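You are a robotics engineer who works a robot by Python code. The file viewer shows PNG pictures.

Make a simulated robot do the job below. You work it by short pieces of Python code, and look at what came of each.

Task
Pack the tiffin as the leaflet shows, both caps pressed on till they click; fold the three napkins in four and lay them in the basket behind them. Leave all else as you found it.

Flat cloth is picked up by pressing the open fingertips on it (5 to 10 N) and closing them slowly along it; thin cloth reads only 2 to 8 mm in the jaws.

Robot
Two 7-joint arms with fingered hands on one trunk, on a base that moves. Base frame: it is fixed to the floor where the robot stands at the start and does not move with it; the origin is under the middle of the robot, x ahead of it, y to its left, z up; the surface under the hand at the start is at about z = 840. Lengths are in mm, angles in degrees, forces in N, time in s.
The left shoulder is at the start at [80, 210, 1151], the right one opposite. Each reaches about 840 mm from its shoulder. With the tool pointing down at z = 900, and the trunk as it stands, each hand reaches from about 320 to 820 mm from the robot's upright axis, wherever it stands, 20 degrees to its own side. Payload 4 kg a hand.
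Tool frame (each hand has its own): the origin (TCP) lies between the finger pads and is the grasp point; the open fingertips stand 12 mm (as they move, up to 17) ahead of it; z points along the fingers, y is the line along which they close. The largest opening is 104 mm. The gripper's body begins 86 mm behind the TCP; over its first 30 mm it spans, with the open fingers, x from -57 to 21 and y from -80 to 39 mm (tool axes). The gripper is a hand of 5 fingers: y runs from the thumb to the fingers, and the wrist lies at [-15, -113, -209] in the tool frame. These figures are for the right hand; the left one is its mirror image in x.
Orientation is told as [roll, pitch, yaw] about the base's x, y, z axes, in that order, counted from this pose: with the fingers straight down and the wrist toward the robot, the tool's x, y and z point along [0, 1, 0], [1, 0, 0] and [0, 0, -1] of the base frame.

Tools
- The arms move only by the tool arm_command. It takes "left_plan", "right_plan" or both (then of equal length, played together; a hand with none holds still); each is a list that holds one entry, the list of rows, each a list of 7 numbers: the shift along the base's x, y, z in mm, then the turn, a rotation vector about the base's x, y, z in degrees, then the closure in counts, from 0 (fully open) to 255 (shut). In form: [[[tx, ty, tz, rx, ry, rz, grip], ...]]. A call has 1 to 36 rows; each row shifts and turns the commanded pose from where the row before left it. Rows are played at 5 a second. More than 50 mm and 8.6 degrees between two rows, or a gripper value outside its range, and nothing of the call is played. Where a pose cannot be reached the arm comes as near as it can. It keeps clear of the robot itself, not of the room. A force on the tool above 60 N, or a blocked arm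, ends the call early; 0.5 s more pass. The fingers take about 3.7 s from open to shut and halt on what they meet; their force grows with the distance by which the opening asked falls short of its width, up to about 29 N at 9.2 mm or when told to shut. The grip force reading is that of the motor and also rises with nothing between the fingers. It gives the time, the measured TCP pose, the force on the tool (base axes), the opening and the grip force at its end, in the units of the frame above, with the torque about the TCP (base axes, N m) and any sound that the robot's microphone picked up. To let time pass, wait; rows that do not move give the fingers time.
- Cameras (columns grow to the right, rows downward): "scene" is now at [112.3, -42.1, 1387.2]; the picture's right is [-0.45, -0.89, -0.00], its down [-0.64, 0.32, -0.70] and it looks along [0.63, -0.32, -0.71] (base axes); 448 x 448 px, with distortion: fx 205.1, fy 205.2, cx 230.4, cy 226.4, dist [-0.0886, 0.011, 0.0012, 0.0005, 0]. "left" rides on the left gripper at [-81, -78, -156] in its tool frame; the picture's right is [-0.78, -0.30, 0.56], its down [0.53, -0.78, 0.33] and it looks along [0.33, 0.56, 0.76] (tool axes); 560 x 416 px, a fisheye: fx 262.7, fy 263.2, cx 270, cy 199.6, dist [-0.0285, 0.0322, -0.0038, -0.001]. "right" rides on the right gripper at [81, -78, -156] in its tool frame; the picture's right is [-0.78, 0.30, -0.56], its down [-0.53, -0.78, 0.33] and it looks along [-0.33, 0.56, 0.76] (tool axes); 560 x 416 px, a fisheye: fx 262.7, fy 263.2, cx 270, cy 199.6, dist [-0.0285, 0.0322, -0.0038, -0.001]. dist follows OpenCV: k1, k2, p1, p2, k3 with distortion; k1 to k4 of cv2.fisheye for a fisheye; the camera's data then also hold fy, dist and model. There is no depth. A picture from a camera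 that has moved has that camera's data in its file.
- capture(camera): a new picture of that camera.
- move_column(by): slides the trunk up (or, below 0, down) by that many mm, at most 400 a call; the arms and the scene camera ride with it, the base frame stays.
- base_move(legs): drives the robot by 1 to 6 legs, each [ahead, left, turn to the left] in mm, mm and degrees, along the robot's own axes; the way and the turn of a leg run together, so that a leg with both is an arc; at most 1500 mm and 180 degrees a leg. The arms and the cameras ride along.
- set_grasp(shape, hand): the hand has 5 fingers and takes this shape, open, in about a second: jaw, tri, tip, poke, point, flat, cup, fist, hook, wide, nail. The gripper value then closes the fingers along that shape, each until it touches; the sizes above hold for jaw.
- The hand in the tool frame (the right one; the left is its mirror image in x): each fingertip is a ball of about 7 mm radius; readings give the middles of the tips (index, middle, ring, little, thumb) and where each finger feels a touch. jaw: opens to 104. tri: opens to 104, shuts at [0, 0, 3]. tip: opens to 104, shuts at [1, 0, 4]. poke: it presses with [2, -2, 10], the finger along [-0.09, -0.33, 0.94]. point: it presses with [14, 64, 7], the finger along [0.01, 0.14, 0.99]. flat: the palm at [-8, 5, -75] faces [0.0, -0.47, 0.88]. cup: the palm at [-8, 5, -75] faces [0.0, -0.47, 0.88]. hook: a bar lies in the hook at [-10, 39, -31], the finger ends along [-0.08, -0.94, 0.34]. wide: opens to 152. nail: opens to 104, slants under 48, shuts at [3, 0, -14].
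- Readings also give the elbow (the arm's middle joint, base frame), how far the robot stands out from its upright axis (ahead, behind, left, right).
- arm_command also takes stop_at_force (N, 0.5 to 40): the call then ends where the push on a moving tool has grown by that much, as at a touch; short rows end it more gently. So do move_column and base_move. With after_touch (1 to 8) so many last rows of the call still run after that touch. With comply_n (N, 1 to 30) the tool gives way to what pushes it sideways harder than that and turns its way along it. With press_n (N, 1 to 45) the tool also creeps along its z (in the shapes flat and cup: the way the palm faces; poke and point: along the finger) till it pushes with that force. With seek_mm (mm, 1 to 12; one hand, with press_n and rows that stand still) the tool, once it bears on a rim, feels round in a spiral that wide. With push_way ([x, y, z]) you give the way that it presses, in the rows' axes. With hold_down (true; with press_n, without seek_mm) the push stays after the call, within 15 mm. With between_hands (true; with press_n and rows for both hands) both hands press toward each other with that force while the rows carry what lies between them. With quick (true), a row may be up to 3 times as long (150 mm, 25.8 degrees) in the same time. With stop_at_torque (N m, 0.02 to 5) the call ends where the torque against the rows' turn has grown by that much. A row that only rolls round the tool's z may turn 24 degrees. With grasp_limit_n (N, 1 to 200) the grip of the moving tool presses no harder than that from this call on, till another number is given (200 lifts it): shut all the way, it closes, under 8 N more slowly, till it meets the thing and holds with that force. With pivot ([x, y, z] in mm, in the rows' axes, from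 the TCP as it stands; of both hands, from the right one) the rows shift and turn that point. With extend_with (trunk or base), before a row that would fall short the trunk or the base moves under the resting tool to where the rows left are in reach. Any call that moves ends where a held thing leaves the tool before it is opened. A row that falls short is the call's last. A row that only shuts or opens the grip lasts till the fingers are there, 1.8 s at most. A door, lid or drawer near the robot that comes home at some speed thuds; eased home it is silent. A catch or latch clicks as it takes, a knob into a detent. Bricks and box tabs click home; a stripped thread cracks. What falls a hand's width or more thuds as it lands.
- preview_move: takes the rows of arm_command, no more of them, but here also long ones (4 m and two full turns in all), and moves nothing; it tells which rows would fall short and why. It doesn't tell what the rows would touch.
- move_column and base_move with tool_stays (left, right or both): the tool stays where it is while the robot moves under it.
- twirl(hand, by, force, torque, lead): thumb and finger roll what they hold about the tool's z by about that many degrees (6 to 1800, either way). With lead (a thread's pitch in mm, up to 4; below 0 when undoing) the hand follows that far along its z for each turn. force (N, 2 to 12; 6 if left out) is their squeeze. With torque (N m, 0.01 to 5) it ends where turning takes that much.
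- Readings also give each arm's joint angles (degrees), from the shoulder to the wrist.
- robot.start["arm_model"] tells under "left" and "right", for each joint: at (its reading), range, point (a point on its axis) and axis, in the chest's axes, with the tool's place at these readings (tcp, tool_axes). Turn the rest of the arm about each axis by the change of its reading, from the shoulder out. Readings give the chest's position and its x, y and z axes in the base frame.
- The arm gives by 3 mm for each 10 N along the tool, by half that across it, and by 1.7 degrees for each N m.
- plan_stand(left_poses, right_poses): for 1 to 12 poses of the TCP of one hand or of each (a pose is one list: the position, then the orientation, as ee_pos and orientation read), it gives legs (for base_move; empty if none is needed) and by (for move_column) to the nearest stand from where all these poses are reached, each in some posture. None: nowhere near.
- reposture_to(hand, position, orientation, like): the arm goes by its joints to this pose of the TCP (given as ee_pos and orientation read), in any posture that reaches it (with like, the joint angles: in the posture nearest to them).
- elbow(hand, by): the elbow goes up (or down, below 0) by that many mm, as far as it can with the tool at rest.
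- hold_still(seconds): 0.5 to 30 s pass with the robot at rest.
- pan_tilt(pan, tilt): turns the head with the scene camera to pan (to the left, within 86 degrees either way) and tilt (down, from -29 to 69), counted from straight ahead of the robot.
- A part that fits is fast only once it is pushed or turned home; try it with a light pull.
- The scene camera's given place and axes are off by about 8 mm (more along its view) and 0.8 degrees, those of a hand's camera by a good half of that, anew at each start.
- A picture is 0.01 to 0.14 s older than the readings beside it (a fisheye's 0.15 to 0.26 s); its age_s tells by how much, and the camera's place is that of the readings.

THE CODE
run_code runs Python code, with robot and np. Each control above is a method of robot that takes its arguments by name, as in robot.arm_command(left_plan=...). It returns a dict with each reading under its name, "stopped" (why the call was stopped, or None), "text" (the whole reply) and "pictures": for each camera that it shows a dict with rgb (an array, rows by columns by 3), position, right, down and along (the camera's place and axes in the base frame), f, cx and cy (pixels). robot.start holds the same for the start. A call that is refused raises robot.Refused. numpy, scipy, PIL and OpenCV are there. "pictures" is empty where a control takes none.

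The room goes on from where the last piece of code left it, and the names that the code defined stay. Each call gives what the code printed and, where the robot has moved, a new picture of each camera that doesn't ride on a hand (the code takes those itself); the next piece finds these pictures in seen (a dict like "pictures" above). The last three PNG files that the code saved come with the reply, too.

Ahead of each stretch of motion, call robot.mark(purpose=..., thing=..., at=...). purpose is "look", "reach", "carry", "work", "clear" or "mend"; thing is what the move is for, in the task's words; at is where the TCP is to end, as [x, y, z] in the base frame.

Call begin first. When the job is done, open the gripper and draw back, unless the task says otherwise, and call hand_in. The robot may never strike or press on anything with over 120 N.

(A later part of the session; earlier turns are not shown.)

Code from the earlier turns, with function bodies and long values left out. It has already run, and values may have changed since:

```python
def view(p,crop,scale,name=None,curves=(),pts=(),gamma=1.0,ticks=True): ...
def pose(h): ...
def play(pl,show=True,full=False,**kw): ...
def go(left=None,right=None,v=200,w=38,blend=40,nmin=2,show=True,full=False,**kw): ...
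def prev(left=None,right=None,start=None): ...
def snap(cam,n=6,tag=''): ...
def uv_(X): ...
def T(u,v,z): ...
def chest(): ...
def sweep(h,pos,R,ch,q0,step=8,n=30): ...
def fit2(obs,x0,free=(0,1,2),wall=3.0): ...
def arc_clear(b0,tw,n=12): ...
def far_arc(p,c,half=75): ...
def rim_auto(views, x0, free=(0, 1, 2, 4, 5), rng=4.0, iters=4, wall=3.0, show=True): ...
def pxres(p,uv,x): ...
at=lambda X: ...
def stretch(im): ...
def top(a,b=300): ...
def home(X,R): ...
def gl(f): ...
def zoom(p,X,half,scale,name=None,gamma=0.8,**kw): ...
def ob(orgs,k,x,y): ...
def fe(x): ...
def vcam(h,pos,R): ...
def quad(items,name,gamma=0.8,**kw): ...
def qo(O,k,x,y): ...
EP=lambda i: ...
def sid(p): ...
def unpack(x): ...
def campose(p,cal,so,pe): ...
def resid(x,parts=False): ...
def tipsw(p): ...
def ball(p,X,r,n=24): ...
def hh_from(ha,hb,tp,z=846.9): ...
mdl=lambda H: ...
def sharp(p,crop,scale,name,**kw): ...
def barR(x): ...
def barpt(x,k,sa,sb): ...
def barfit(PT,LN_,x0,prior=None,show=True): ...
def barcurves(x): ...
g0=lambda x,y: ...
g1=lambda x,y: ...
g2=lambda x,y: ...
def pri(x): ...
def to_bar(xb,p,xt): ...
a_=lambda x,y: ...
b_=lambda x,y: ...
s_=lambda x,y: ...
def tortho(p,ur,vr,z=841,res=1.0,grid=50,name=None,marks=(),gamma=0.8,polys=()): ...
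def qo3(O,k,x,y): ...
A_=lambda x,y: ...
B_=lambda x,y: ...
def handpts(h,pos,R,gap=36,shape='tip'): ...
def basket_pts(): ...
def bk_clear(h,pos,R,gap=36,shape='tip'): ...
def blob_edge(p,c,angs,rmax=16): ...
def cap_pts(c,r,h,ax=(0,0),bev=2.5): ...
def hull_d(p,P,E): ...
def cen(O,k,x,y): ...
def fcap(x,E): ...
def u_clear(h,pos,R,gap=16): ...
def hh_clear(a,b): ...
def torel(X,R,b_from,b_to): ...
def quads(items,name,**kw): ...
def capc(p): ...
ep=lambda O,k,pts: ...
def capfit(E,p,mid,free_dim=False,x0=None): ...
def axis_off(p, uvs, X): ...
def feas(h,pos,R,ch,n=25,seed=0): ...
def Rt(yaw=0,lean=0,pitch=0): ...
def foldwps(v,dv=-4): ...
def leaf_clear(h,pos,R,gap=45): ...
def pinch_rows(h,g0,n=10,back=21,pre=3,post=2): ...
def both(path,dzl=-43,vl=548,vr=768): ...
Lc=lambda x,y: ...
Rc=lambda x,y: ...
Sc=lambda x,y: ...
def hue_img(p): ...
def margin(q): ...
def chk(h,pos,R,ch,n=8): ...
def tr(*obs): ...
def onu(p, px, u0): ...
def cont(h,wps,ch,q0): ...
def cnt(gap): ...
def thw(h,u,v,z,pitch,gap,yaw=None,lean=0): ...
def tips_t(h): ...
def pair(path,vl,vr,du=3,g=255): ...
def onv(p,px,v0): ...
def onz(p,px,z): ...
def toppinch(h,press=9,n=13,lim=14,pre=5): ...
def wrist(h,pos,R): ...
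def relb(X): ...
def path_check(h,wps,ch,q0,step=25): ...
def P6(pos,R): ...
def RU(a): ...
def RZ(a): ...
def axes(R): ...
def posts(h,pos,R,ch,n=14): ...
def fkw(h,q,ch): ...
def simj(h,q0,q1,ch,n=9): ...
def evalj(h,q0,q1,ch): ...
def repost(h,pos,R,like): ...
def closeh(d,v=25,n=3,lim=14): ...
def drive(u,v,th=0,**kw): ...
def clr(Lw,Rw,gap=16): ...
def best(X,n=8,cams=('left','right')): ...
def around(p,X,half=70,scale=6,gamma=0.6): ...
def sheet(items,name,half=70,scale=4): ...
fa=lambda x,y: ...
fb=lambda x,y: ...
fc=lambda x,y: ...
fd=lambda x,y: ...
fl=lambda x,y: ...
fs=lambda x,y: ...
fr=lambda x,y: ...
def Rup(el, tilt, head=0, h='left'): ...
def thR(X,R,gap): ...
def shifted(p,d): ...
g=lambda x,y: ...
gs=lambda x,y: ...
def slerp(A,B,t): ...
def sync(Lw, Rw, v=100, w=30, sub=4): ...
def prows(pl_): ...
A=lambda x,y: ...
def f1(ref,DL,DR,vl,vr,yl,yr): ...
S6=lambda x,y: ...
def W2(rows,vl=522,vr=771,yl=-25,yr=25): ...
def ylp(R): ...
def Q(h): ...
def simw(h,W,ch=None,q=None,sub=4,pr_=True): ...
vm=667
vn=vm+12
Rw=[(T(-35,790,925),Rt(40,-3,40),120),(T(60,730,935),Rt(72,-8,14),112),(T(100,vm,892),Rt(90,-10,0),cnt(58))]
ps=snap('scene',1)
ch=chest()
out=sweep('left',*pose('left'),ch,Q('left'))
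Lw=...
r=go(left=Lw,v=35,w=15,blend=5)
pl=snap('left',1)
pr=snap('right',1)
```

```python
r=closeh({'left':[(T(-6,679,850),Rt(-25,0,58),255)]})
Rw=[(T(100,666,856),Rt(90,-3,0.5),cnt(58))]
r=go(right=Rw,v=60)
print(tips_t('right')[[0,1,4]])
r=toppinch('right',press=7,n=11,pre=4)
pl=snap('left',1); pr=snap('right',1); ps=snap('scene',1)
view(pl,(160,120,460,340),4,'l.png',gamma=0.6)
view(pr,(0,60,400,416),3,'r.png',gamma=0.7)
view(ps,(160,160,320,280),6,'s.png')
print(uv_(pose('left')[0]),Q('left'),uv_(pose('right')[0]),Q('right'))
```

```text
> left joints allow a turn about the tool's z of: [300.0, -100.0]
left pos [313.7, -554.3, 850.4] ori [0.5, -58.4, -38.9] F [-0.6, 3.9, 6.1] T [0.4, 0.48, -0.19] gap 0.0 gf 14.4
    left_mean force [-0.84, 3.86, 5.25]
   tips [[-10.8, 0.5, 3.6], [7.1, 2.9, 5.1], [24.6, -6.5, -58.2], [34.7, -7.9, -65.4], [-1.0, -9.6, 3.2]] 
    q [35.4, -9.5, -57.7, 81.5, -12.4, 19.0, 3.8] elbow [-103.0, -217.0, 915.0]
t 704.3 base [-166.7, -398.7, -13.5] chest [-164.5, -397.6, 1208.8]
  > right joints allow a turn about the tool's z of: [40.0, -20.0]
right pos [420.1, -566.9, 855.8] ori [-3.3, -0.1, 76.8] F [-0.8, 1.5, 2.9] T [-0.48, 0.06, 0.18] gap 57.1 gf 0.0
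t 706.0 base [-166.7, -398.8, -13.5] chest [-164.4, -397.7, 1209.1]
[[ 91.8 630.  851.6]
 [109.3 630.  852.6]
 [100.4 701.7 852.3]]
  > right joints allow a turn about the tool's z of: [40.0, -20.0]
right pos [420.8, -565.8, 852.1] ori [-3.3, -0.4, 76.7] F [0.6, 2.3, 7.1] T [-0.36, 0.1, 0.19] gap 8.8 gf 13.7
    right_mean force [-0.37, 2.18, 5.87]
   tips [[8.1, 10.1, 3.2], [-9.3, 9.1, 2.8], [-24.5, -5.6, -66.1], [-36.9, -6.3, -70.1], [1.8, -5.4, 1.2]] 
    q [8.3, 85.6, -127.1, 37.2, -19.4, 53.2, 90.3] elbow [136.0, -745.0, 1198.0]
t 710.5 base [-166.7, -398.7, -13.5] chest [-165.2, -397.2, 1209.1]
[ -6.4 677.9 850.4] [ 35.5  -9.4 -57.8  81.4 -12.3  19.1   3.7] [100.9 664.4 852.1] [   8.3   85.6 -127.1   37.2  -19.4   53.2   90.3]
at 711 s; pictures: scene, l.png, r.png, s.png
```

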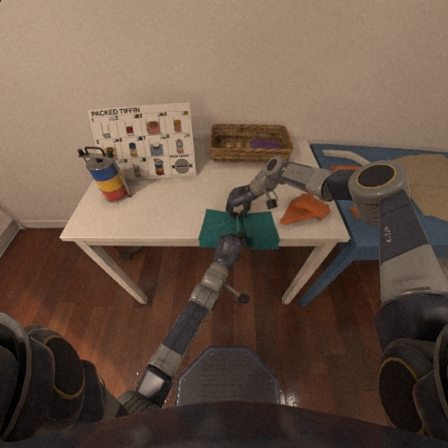

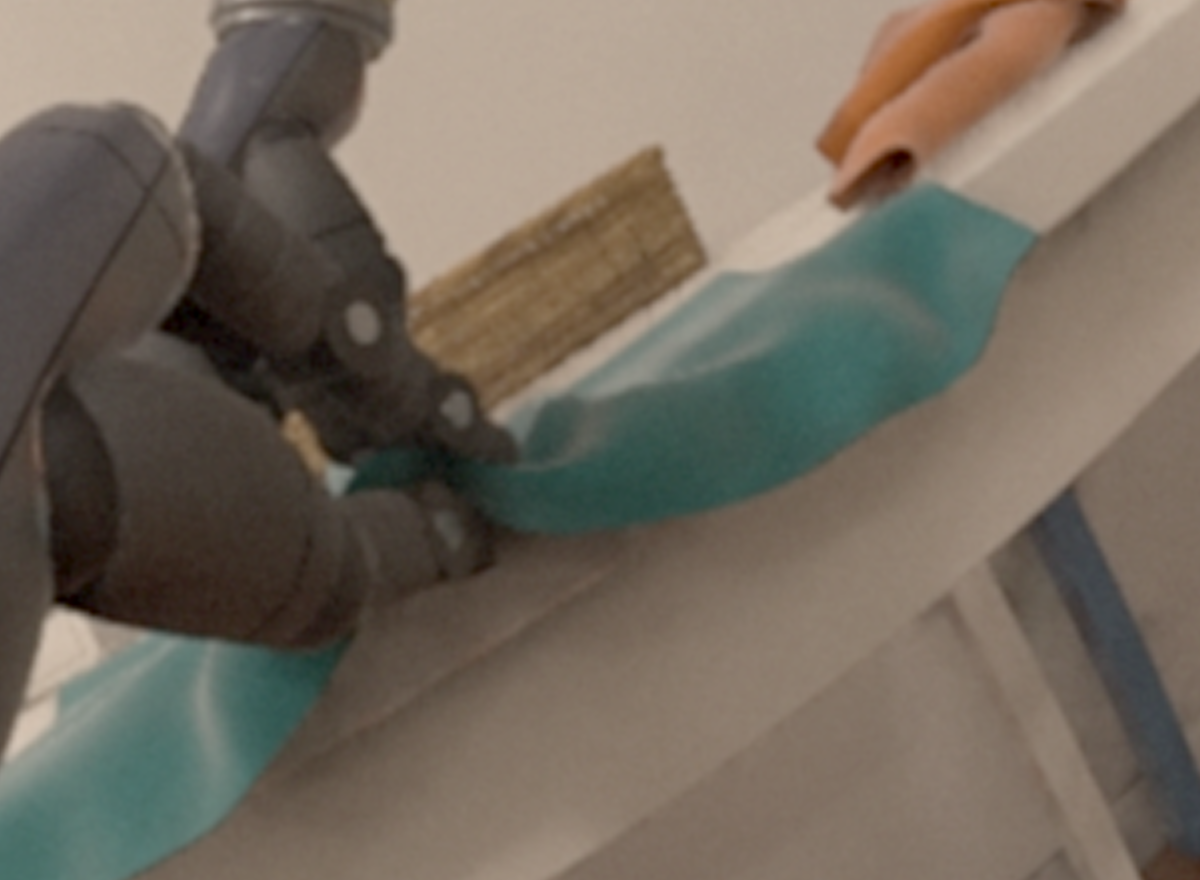

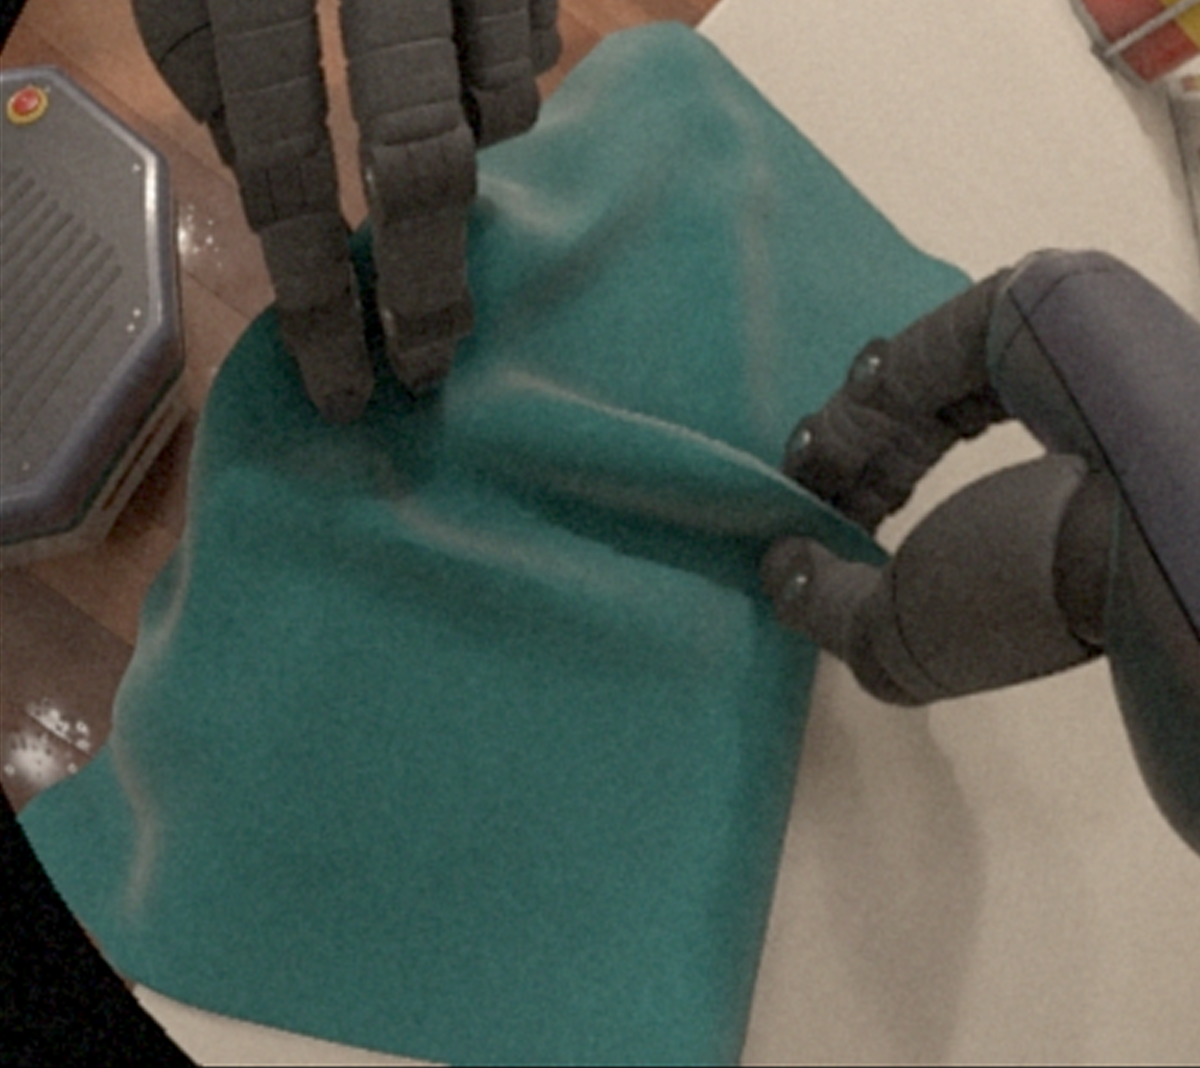

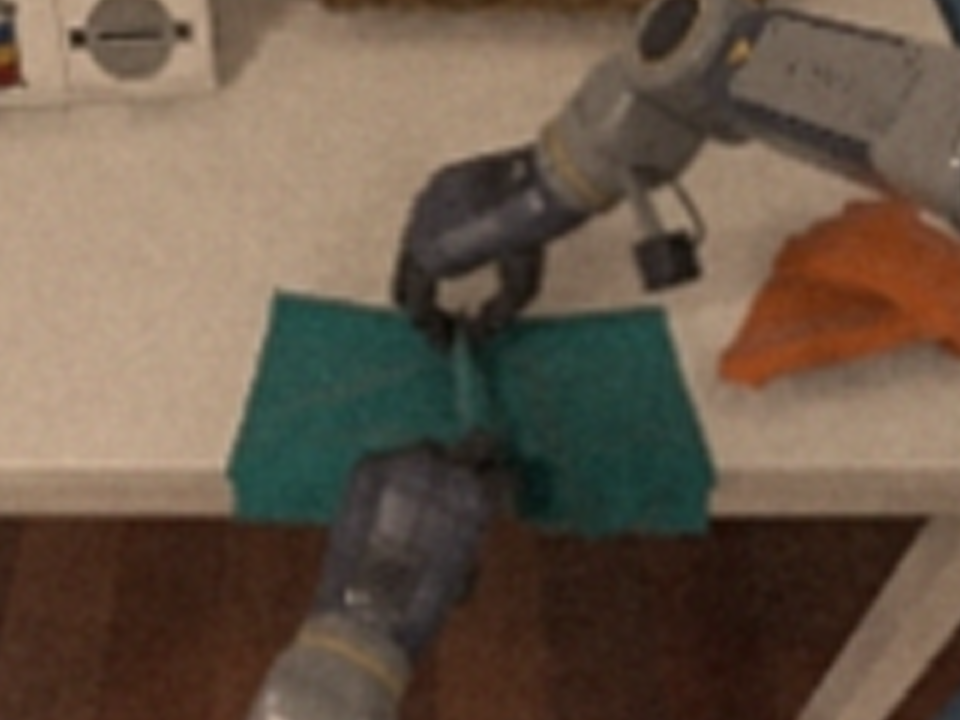

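```python
Lw=[(T(-5,680,880),Rt(-25,0,54),255),(T(-5,690,950),Rt(-25,0,46),255),(T(-6,702,1008),Rt(-25,0,40),255)]
Rw=[(T(101,667,883),Rt(90,-4,0),255),(T(101,682,955),Rt(90,-6,-2),255),(T(100,696,1014),Rt(90,-8,-4),255)]
L2=[(T(-5,680,980),Rt(-25,0,42),255),(T(-5,632,968),RU(-10)@Rt(-25,0,44),255),(T(-5,575,918),RU(-25)@Rt(-25,0,48),255),(T(-5,530,866),RU(-45)@Rt(-25,0,52),255)]
R2=[(T(101,676,986),Rt(90,-8,-5),255),(T(101,630,972),Rt(90,-9,-8),255),(T(101,577,920),Rt(90,-10,-13),255),(T(101,536,866),Rt(90,-12,-18),255)]
r=prev(left=Lw+L2,right=Rw+R2)
clr(Lw+L2,Rw+R2,0)
simw('left',Lw+L2);simw('right',Rw+R2)
```

```text
every row is in reach
left fingertips at the last pose, as now bent (base frame): [[346.0, -419.0, 873.0], [358.0, -410.0, 863.0], [325.0, -344.0, 860.0], [329.0, -334.0, 853.0], [345.0, -416.0, 859.0]]
right fingertips at the last pose, as now bent (base frame): [[445.0, -433.0, 856.0], [462.0, -436.0, 860.0], [465.0, -428.0, 931.0], [476.0, -430.0, 938.0], [448.0, -447.0, 864.0]]
0 0 bk 429 287 hh 72 umax 152
0 0.33 bk 427 291 hh 71 umax 151
0 0.66 bk 427 296 hh 71 umax 150
0 1 bk 428 304 hh 71 umax 149
1 0 bk 428 304 hh 71 umax 149
1 0.33 bk 430 312 hh 69 umax 147
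1 0.66 bk 433 320 hh 67 umax 146
1 1 bk 437 330 hh 64 umax 145
2 0 bk 437 330 hh 64 umax 145
2 0.33 bk 435 326 hh 65 umax 145
2 0.66 bk 433 321 hh 66 umax 145
2 1 bk 431 317 hh 66 umax 146
3 0 bk 431 317 hh 66 umax 146
3 0.33 bk 431 316 hh 66 umax 145
3 0.66 bk 430 314 hh 67 umax 145
3 1 bk 430 313 hh 67 umax 145
4 0 bk 430 313 hh 67 umax 145
4 0.33 bk 428 307 hh 67 umax 144
4 0.66 bk 427 302 hh 66 umax 144
4 1 bk 427 300 hh 64 umax 143
5 0 bk 427 300 hh 64 umax 143
5 0.33 bk 427 299 hh 62 umax 143
5 0.66 bk 429 300 hh 61 umax 142
5 1 bk 431 303 hh 60 umax 141
left [ -5. 680. 880.] [ 36.  -9. -61.  90. -12.   5.   4.] err 0.0 margin 57.0
left [ -5. 690. 950.] [  74.   -8. -103.  104.  -13.  -23.    5.] err 0.0 margin 33.0
left [  -6.  702. 1008.] [  91.  -24. -116.  111.  -10.  -44.  -13.] err 0.0 margin 16.0
left [ -5. 680. 980.] [  87.  -14. -112.  110.   -5.  -36.   -9.] err 0.0 margin 20.0
left [ -5. 632. 968.] [  84.   10. -112.  111.   -4.  -22.   22.] err 0.0 margin 23.0
left [ -5. 575. 918.] [ 105.   21. -131.   98.   20.   11.   18.] err 0.6 margin 2.0
left [ -5. 530. 866.] [  97.   21. -127.   75.   25.   44.   37.] err 0.0 margin 10.0
right [101. 667. 883.] [  10.   90. -127.   41.  -19.   53.   92.] err 0.0 margin 20.0
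right [101. 682. 955.] [  13.  101. -127.   49.  -20.   55.   97.] err 0.0 margin 20.0
right [ 100.  696. 1014.] [  16.  109. -127.   53.  -20.   57.  100.] err 0.0 margin 15.0
right [101. 676. 986.] [  12.  106. -129.   52.  -21.   54.  101.] err 0.0 margin 18.0
right [101. 630. 972.] [   4.  105. -132.   49.  -23.   52.  106.] err 0.0 margin 15.0
right [101. 577. 920.] [  -8.   98. -137.   39.  -27.   50.  112.] err 0.0 margin 10.0
right [101. 536. 866.] [ -20.   88. -141.   24.  -30.   51.  114.] err 0.0 margin 6.0
at 711 s; pictures: scene
```

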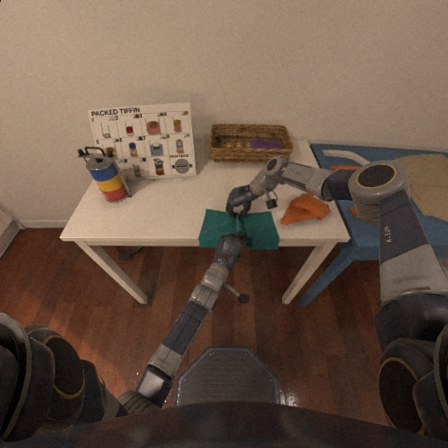

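```python
robot.mark(purpose="work",thing="teal napkin (second fold)",at=[float(x) for x in Lw[-1][0]])
r=play(sync(Lw,Rw,v=70,w=20))
pl=snap('left',1); pr=snap('right',1); ps=snap('scene',1)
view(pl,(0,0,560,416),2,'l.png',gamma=0.7)
view(pr,(0,0,560,416),2,'r.png',gamma=0.7)
view(ps,(160,130,320,280),6,'s.png',gamma=0.8)
print(uv_(pose('left')[0]),Q('left'),uv_(pose('right')[0]),Q('right'))
```

```text
> left joints allow a turn about the tool's z of: [50.0, -140.0]
  > right joints allow a turn about the tool's z of: [10.0, -40.0]
left pos [308.3, -578.6, 1007.8] ori [-0.3, -39.9, -38.1] F [0.0, 4.1, 0.7] T [-0.2, 0.14, -0.39] gap 0.0 gf 14.2
right pos [411.8, -597.7, 1011.5] ori [-7.5, 4.2, 76.5] F [-0.2, 1.2, -2.0] T [-0.19, 0.07, 0.16] gap 8.3 gf 13.8
t 713.9 base [-166.7, -398.7, -13.5] chest [-164.3, -398.1, 1209.7]
[  -5.6  702.9 1007.8] [  89.4  -24.6 -114.6  111.2  -10.   -43.7  -13.8] [  99.5  697.5 1011.5] [  16.7  108.2 -123.5   54.   -24.    57.6  102.3]
at 715 s; pictures: scene, l.png, r.png, s.png
```

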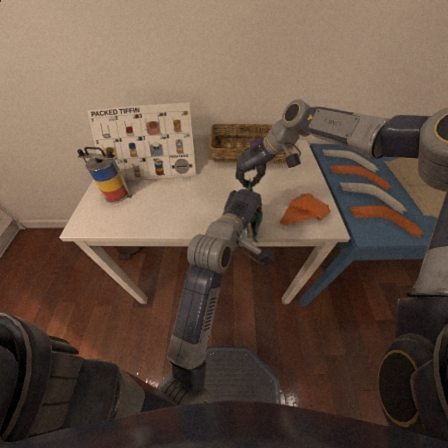

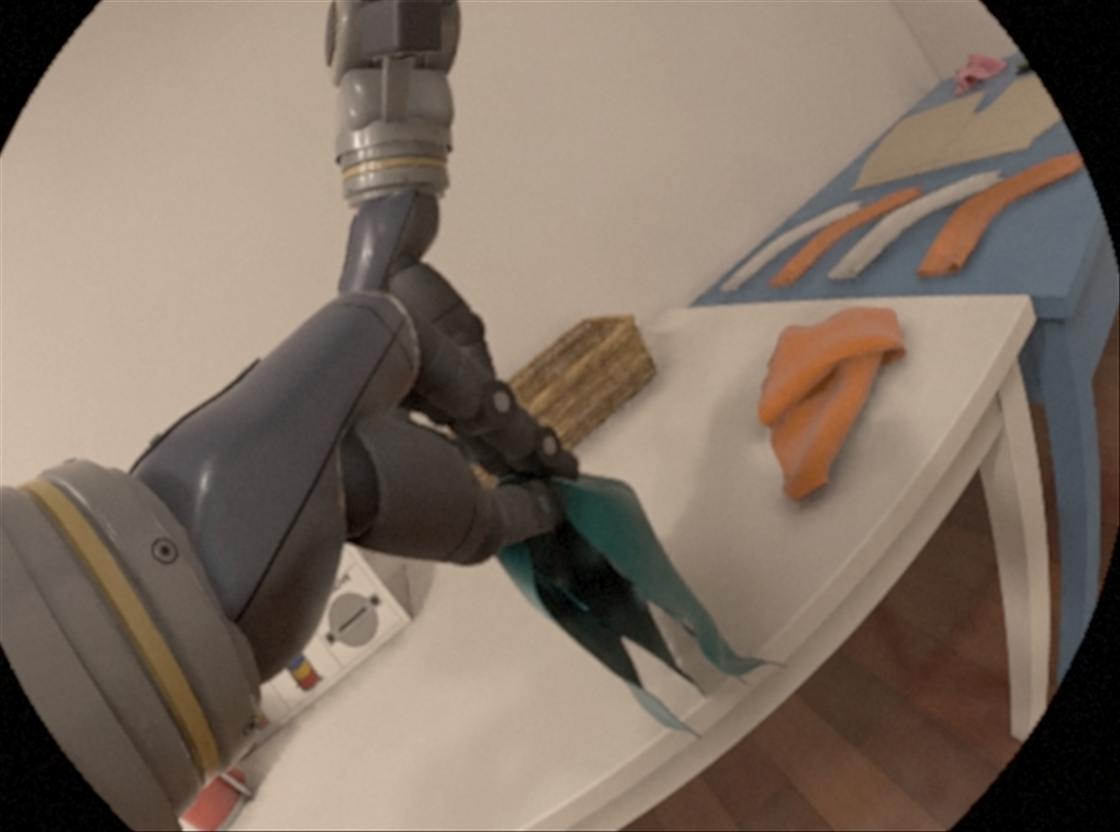

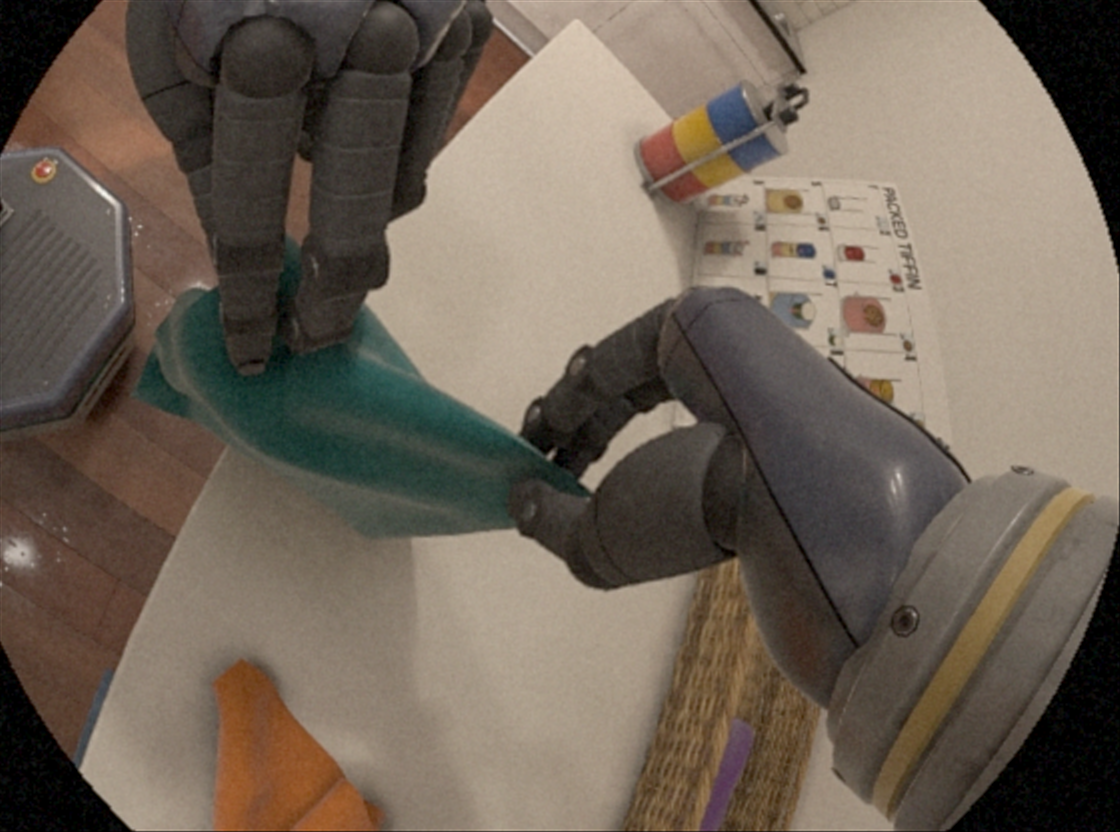

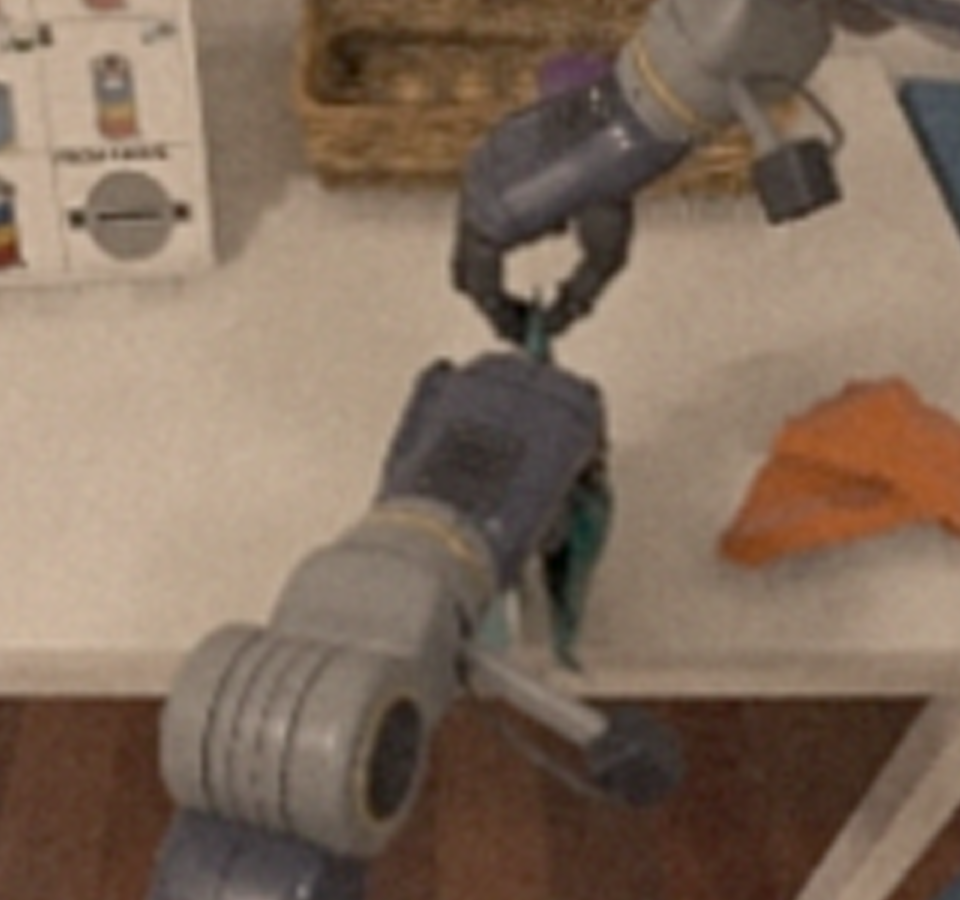

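```python
S7=lambda x,y:(160+x/6,130+y/6)
print('R outer near',tr((pl,A(785,667)),(ps,S7(582,672)),(pr,A(133,395))))
print('L outer near',[np.round(onu(pl,A(700,738),u)) for u in(-30,-20,-10,0)])
print('inner a',[np.round(onu(pl,A(705,697),u)) for u in(-10,0,10)])
print('inner b',[np.round(onu(pl,A(640,688),u)) for u in(-10,0,10)])
print('far', [np.round(onv(pr,A(365,538),v)) for v in(690,700,710,720)])
view(pl,(230,220,410,380),6,'l.png',gamma=0.5)
view(pr,(50,100,310,290),4,'r.png',gamma=0.6)
```

```text
R outer near (array([-47.4, 727.8, 892.4]), [array([-6.6, -1.3]), array([1.7, 1.9]), array([ 2.4, -1.1])])
L outer near [array([-30., 682., 862.]), array([-20., 680., 849.]), array([-10., 678., 836.]), array([  0., 677., 822.])]
inner a [array([-10., 696., 861.]), array([  0., 695., 849.]), array([ 10., 694., 837.])]
inner b [array([-10., 677., 897.]), array([ -0., 675., 887.]), array([ 10., 674., 877.])]
far [array([172., 690., 659.]), array([148., 700., 727.]), array([125., 710., 795.]), array([101., 720., 863.])]
at 715 s; pictures: l.png, r.png
```

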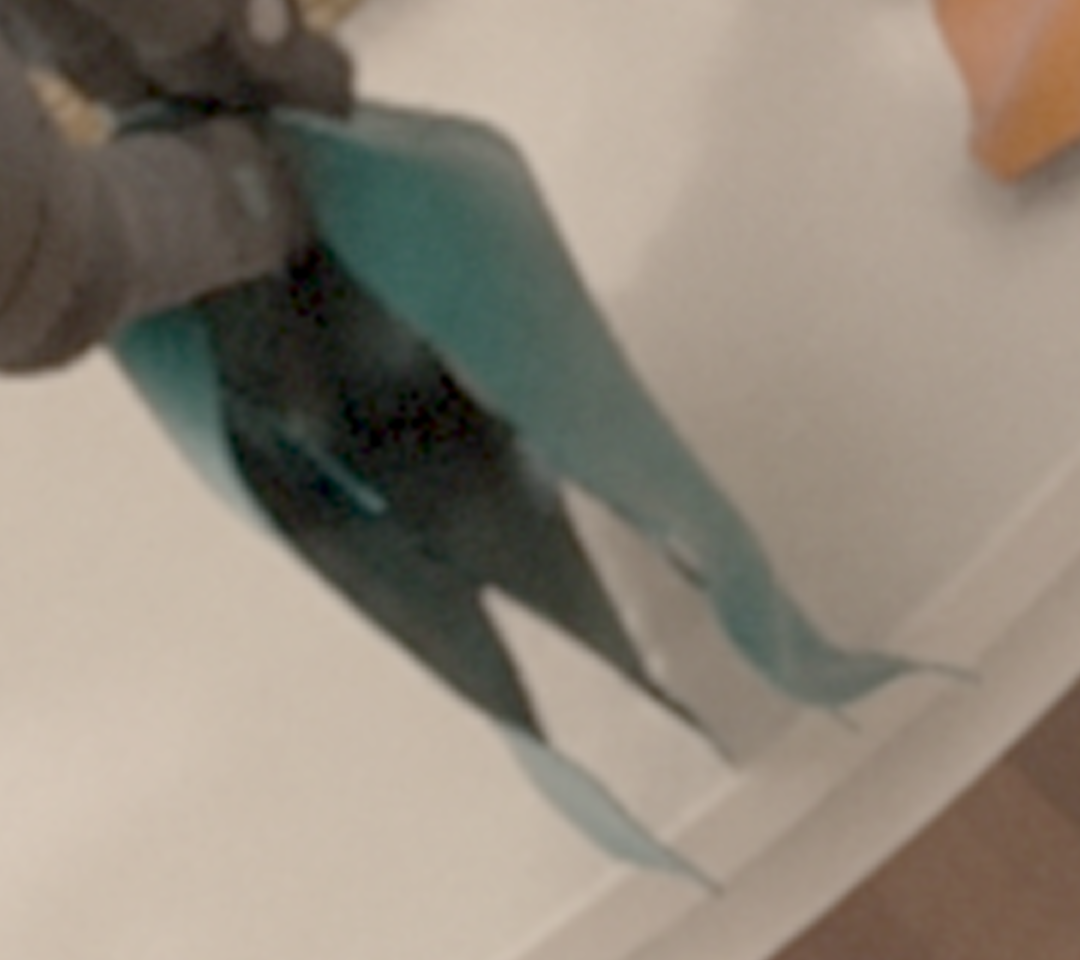

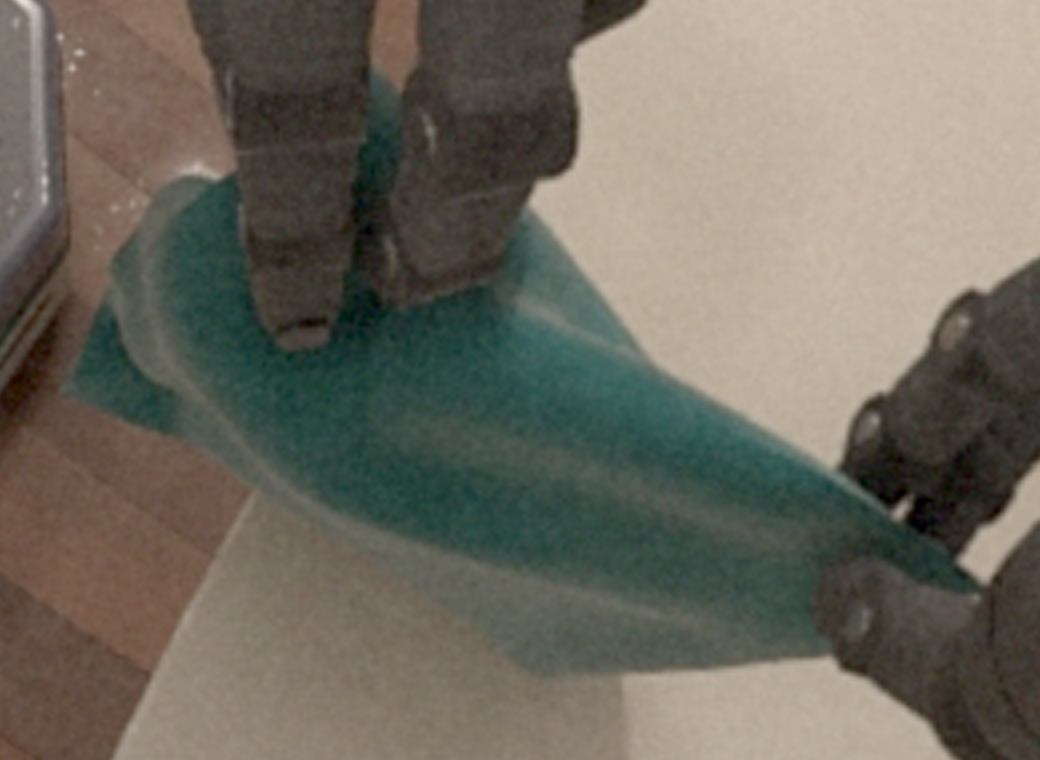

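```python
L2=[(T(-2,684,984),Rt(-25,0,42),255),(T(0,634,968),RU(-10)@Rt(-25,0,44),255),(T(0,577,918),RU(-25)@Rt(-25,0,48),255),(T(0,535,868),RU(-45)@Rt(-25,0,52),255)]
R2=[(T(103,680,988),Rt(90,-8,-5),255),(T(105,632,972),Rt(90,-9,-8),255),(T(105,580,920),Rt(90,-11,-13),255),(T(105,543,866),Rt(90,-13,-18),255)]
r=prev(left=L2,right=R2)
assert r['text'].startswith('every row')
r=play(sync(L2,R2,v=60,w=20))
pl=snap('left',1); pr=snap('right',1); ps=snap('scene',1)
view(pl,(0,0,560,416),2,'l.png',gamma=0.7)
view(pr,(0,0,560,416),2,'r.png',gamma=0.7)
view(ps,(160,160,320,280),6,'s.png',gamma=0.8)
print(uv_(pose('left')[0]),Q('left'),uv_(pose('right')[0]),Q('right'))
```

```text
every row is in reach
left fingertips at the last pose, as now bent (base frame): [[349.0, -425.0, 875.0], [361.0, -415.0, 865.0], [328.0, -350.0, 862.0], [332.0, -339.0, 855.0], [349.0, -422.0, 861.0]]
right fingertips at the last pose, as now bent (base frame): [[448.0, -439.0, 859.0], [465.0, -443.0, 863.0], [466.0, -434.0, 934.0], [477.0, -436.0, 941.0], [451.0, -453.0, 866.0]]
  > left joints allow a turn about the tool's z of: [210.0, -80.0]
  > right joints allow a turn about the tool's z of: [30.0, -10.0]
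left pos [352.9, -416.1, 868.2] ori [-72.0, -47.9, 19.8] F [-0.2, 4.9, 2.0] T [0.35, 0.3, -0.35] gap 0.0 gf 14.0
right pos [453.3, -448.2, 865.5] ori [-13.2, 17.8, 76.6] F [-1.2, 1.3, 2.5] T [-0.55, -0.09, 0.3] gap 8.3 gf 14.0
t 720.7 base [-166.7, -398.7, -13.5] chest [-163.9, -396.3, 1209.2]
[  0.2 534.5 868.2] [  89.    24.9 -126.2   75.7   35.7   45.1   29.5] [105.3 542.5 865.5] [ -15.7   87.2 -126.8   28.2  -47.    50.4  117.8]
at 721 s; pictures: scene, l.png, r.png, s.png
```

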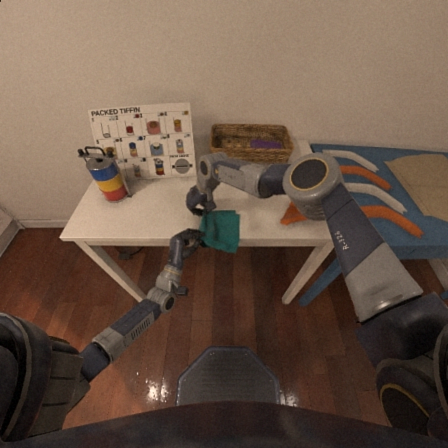

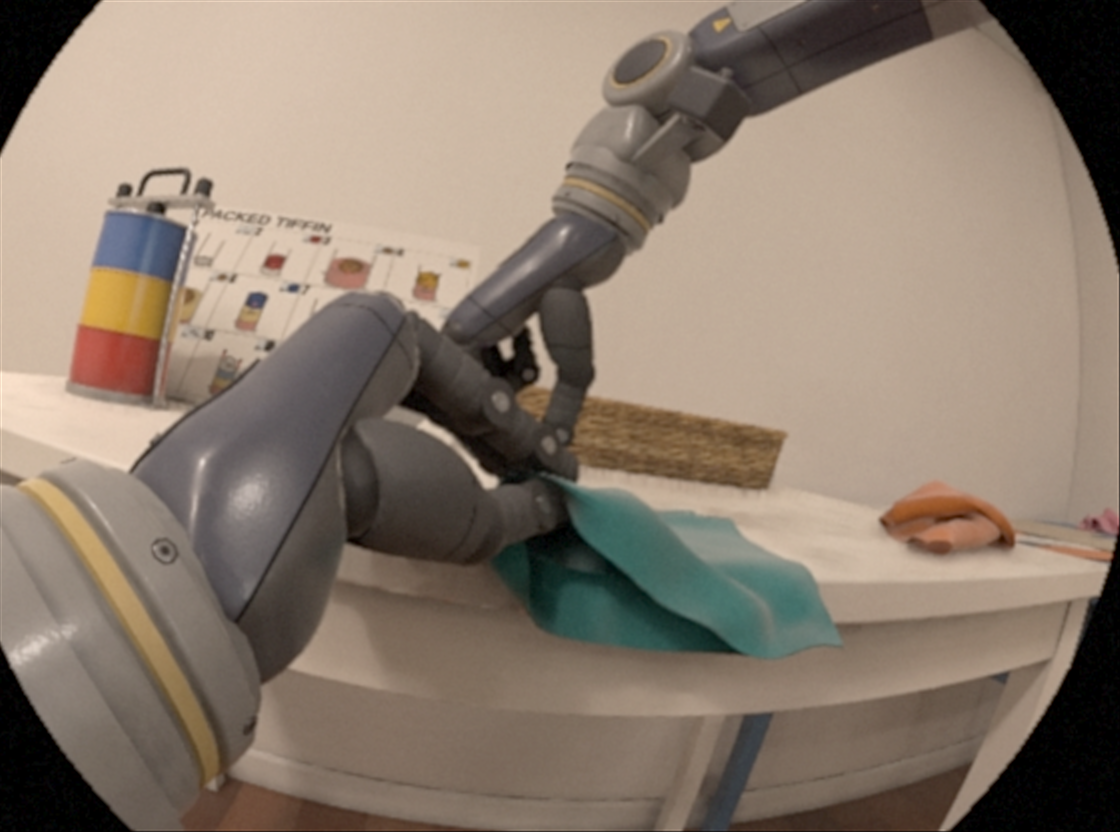

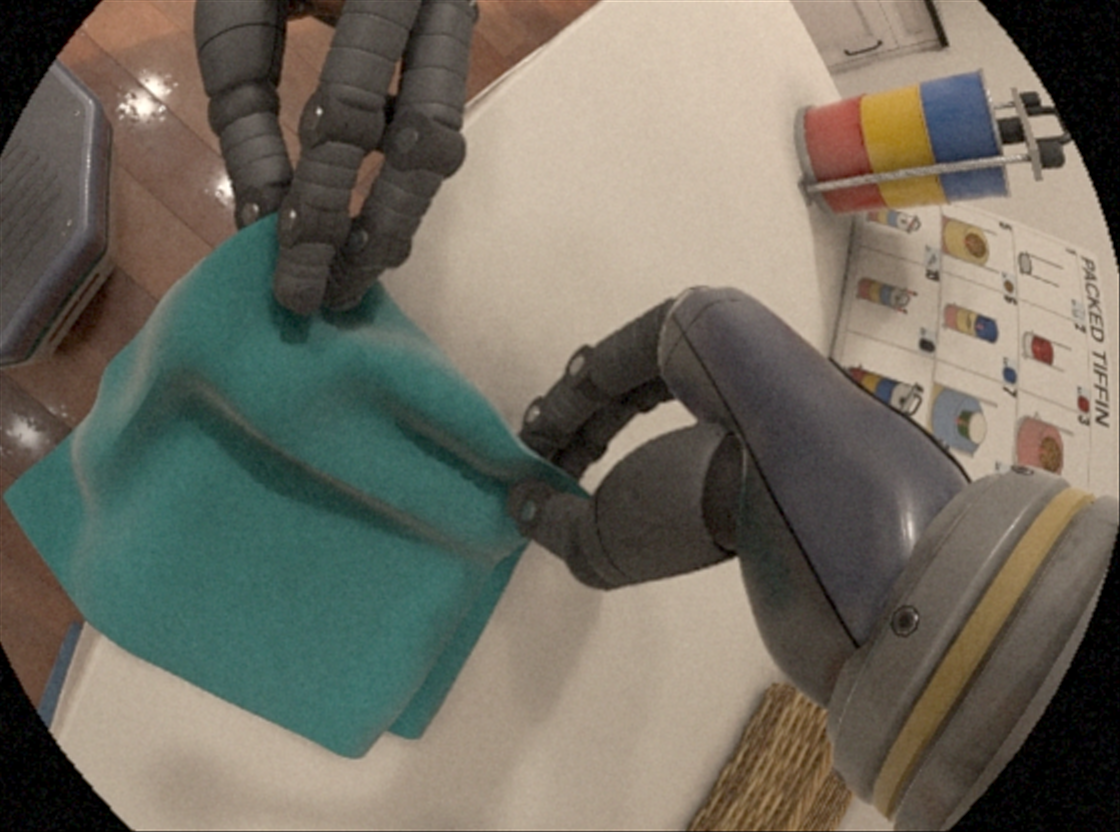

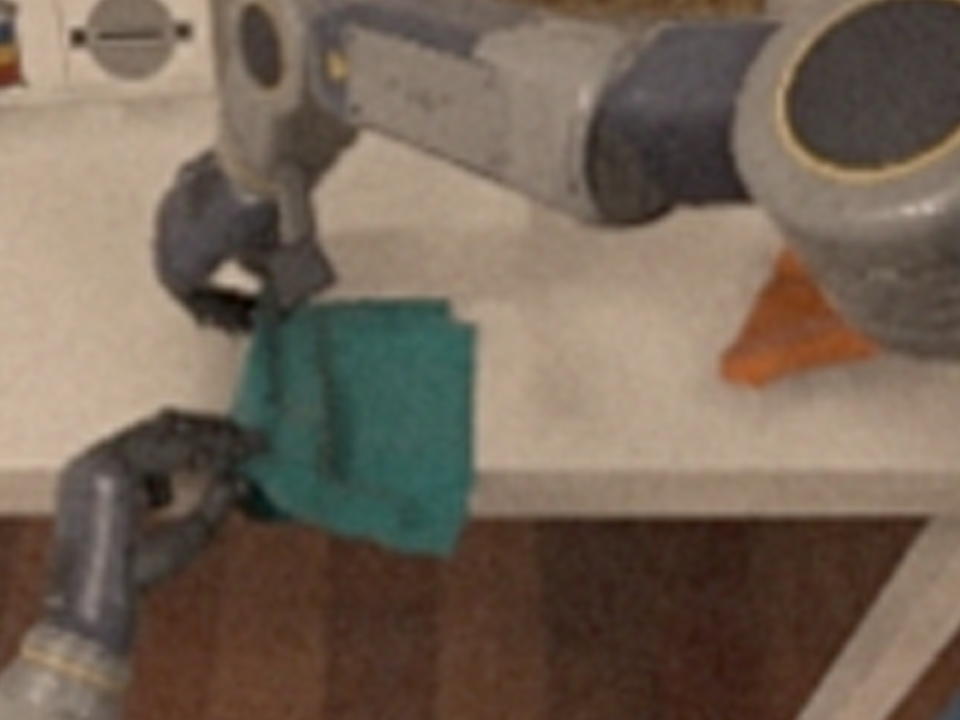

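```python
print('up far',tr((pr,A(357,758)),(ps,S6(477,325)),(pl,A(733,519))))
print('low far',tr((pr,A(417,740)),(ps,S6(447,300))))
print('up near',tr((pr,A(4,497)),(ps,S6(450,556)),(pl,A(843,646))))
print('low hem',[np.round(onu(pl,A(*p),-12)) for p in [(495,562),(540,630),(640,645),(735,652)]])
print('up side',[np.round(onz(pr,A(*p),848)) for p in [(90,625),(200,685),(357,758)]])
view(pl,(230,220,450,350),5,'l.png',gamma=0.7)
view(pr,(0,90,310,400),3.3,'r.png',gamma=0.7)
```

```text
up far (array([110.3, 672.7, 849.2]), [array([-1.6,  1.9]), array([0.5, 0.5]), array([-3.2, -1. ])])
low far (array([127.6, 651.6, 854.7]), [array([0.7, 0.5]), array([-0. ,  0.2])])
up near (array([-45.6, 653.3, 827.8]), [array([0.4, 1.1]), array([0.1, 0.6]), array([-1.2, -1.7])])
low hem [array([-12., 525., 839.]), array([-12., 545., 815.]), array([-12., 585., 812.]), array([-12., 628., 810.])]
up side [array([  0., 664., 848.]), array([ 42., 665., 848.]), array([112., 671., 848.])]
at 721 s; pictures: l.png, r.png
```

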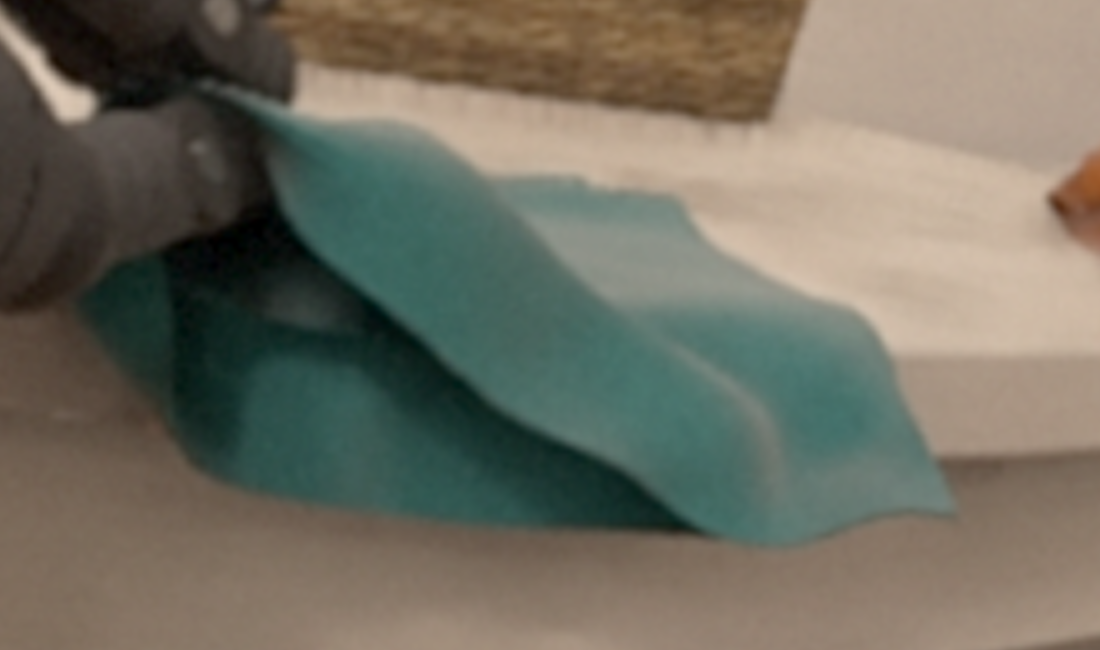

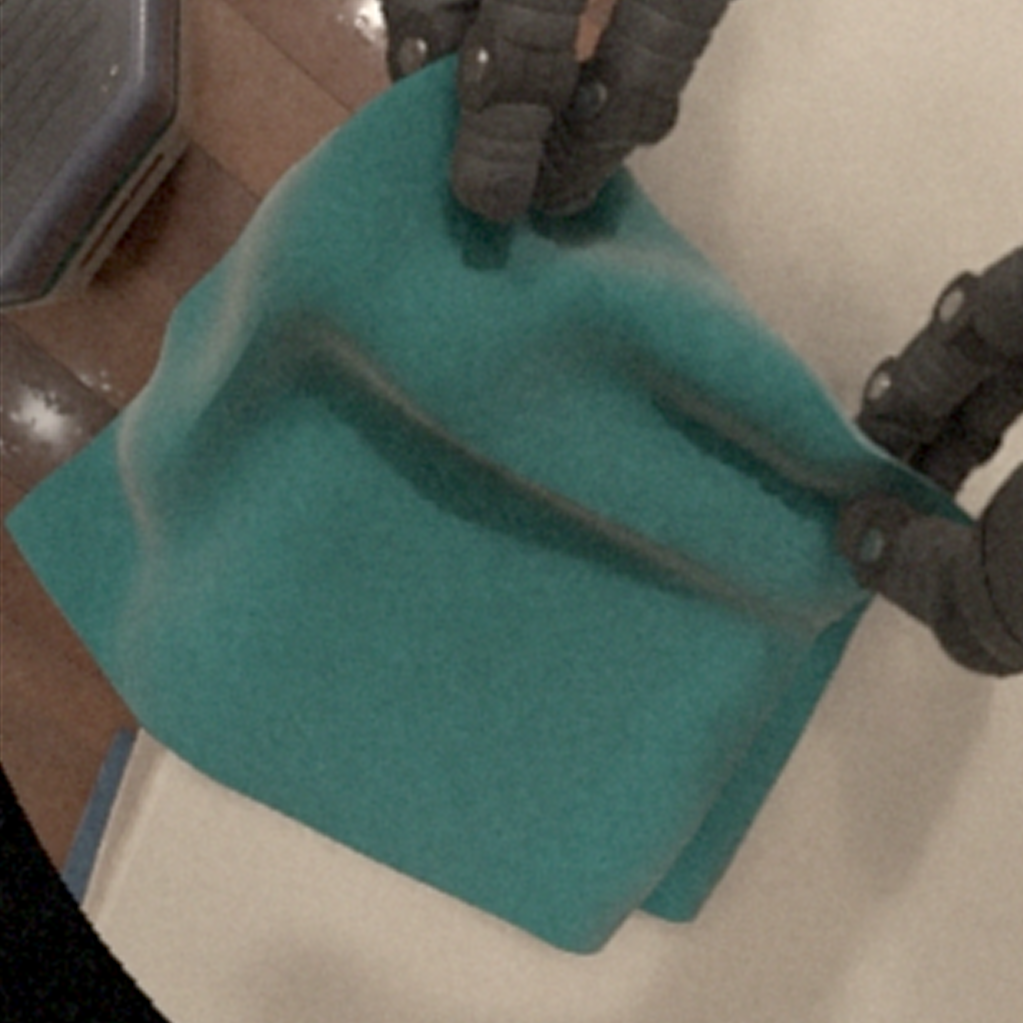

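```python
L3=[(T(1,523,866),RU(-68)@Rt(-25,0,52),255)]
R3=[(T(105,523,864),Rt(90,-17,-20),255)]
r=prev(left=L3,right=R3)
print(clr([(pose('left')[0],pose('left')[1],255)]+L3,[(pose('right')[0],pose('right')[1],255)]+R3,0))
P_=handpts.__code__.co_varnames[:handpts.__code__.co_argcount]; print(P_)
```

```text
every row is in reach
left fingertips at the last pose, as now bent (base frame): [[353.0, -411.0, 875.0], [364.0, -406.0, 861.0], [330.0, -346.0, 837.0], [333.0, -339.0, 826.0], [352.0, -413.0, 862.0]]
right fingertips at the last pose, as now bent (base frame): [[453.0, -420.0, 856.0], [469.0, -423.0, 861.0], [466.0, -411.0, 932.0], [477.0, -412.0, 940.0], [455.0, -434.0, 865.0]]
0 0 bk 426 299 hh 56 umax 144
0 0.33 bk 426 302 hh 55 umax 142
0 0.66 bk 426 305 hh 54 umax 140
0 1 bk 426 308 hh 53 umax 139
None
('h', 'pos', 'R', 'gap', 'shape')
at 721 s; pictures: scene
```

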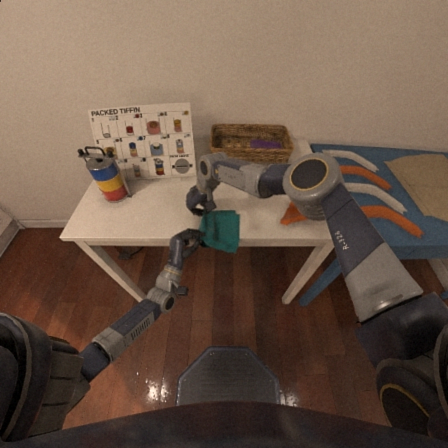

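```python
p,Rr,_=L3[0]
kn=[np.round(uv_(p+Rr@np.array(k))) for k in[(30,4,-33),(28,22,-45),(44,0,-42),(42,18,-55)]]
print(kn)
assert all(k[0]<-9 or k[2]>853 for k in kn)
r=play(sync(L3,R3,v=25,w=15))
pl=snap('left',1); pr=snap('right',1); ps=snap('scene',1)
view(pl,(160,180,460,400),4,'l.png',gamma=0.7)
view(pr,(0,90,310,410),3.2,'r.png',gamma=0.7)
view(ps,(160,160,320,280),6,'s.png',gamma=0.8)
print(uv_(pose('left')[0]),Q('left'),uv_(pose('right')[0]),Q('right'))
```

```text
[array([ -8., 487., 840.]), array([ -7., 468., 851.]), array([-10., 479., 826.]), array([-10., 459., 836.])]
Traceback (most recent call last):
  File "code305", line 4, in <module>
    assert all(k[0]<-9 or k[2]>853 for k in kn)
           ~~~^^^^^^^^^^^^^^^^^^^^^^^^^^^^^^^^^
AssertionError
at 721 s; pictures: none, as the robot has not moved
```

```python
L3=[(T(-1,523,867),RU(-64)@Rt(-17,0,55),255)]
p,Rr,_=L3[0]
kn=[np.round(uv_(p+Rr@np.array(k))) for k in[(30,4,-33),(28,22,-45),(44,0,-42),(42,18,-55)]]
print(kn)
assert all(k[0]<-11 or k[2]>855 for k in kn)
r=prev(left=L3,right=R3); assert r['text'].startswith('every row')
r=play(sync(L3,R3,v=25,w=15))
pl=snap('left',1); pr=snap('right',1); ps=snap('scene',1)
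view(pl,(160,180,460,400),4,'l.png',gamma=0.7)
view(pr,(0,90,310,410),3.2,'r.png',gamma=0.7)
view(ps,(160,160,320,280),6,'s.png',gamma=0.8)
print(uv_(pose('left')[0]),Q('left'),uv_(pose('right')[0]),Q('right'))
```

```text
[array([-16., 487., 844.]), array([-16., 469., 856.]), array([-21., 478., 831.]), array([-22., 459., 842.])]
every row is in reach
left fingertips at the last pose, as now bent (base frame): [[353.0, -411.0, 876.0], [361.0, -405.0, 862.0], [320.0, -346.0, 845.0], [321.0, -339.0, 835.0], [350.0, -412.0, 863.0]]
right fingertips at the last pose, as now bent (base frame): [[453.0, -420.0, 856.0], [469.0, -423.0, 861.0], [466.0, -411.0, 932.0], [477.0, -412.0, 940.0], [455.0, -434.0, 865.0]]
  > left joints allow a turn about the tool's z of: [360.0, -80.0]
  > right joints allow a turn about the tool's z of: [20.0, -10.0]
left pos [354.5, -404.1, 867.0] ori [-87.9, -30.4, 37.2] F [-1.5, 4.3, 3.0] T [0.41, 0.51, -0.25] gap 0.0 gf 14.1
right pos [458.0, -428.9, 864.6] ori [-16.9, 20.4, 76.7] F [-1.2, -1.2, 1.7] T [-0.13, -0.32, 0.34] gap 8.3 gf 14.1
t 723.2 base [-166.7, -398.8, -13.5] chest [-163.9, -396.0, 1209.1]
[ -1.1 522.5 867. ] [  89.3   21.3 -131.    73.7   53.3   53.4   32.4] [105.4 522.6 864.6] [ -19.6   86.4 -126.    26.2  -53.4   49.7  121.1]
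at 723 s; pictures: scene, l.png, r.png, s.png
```

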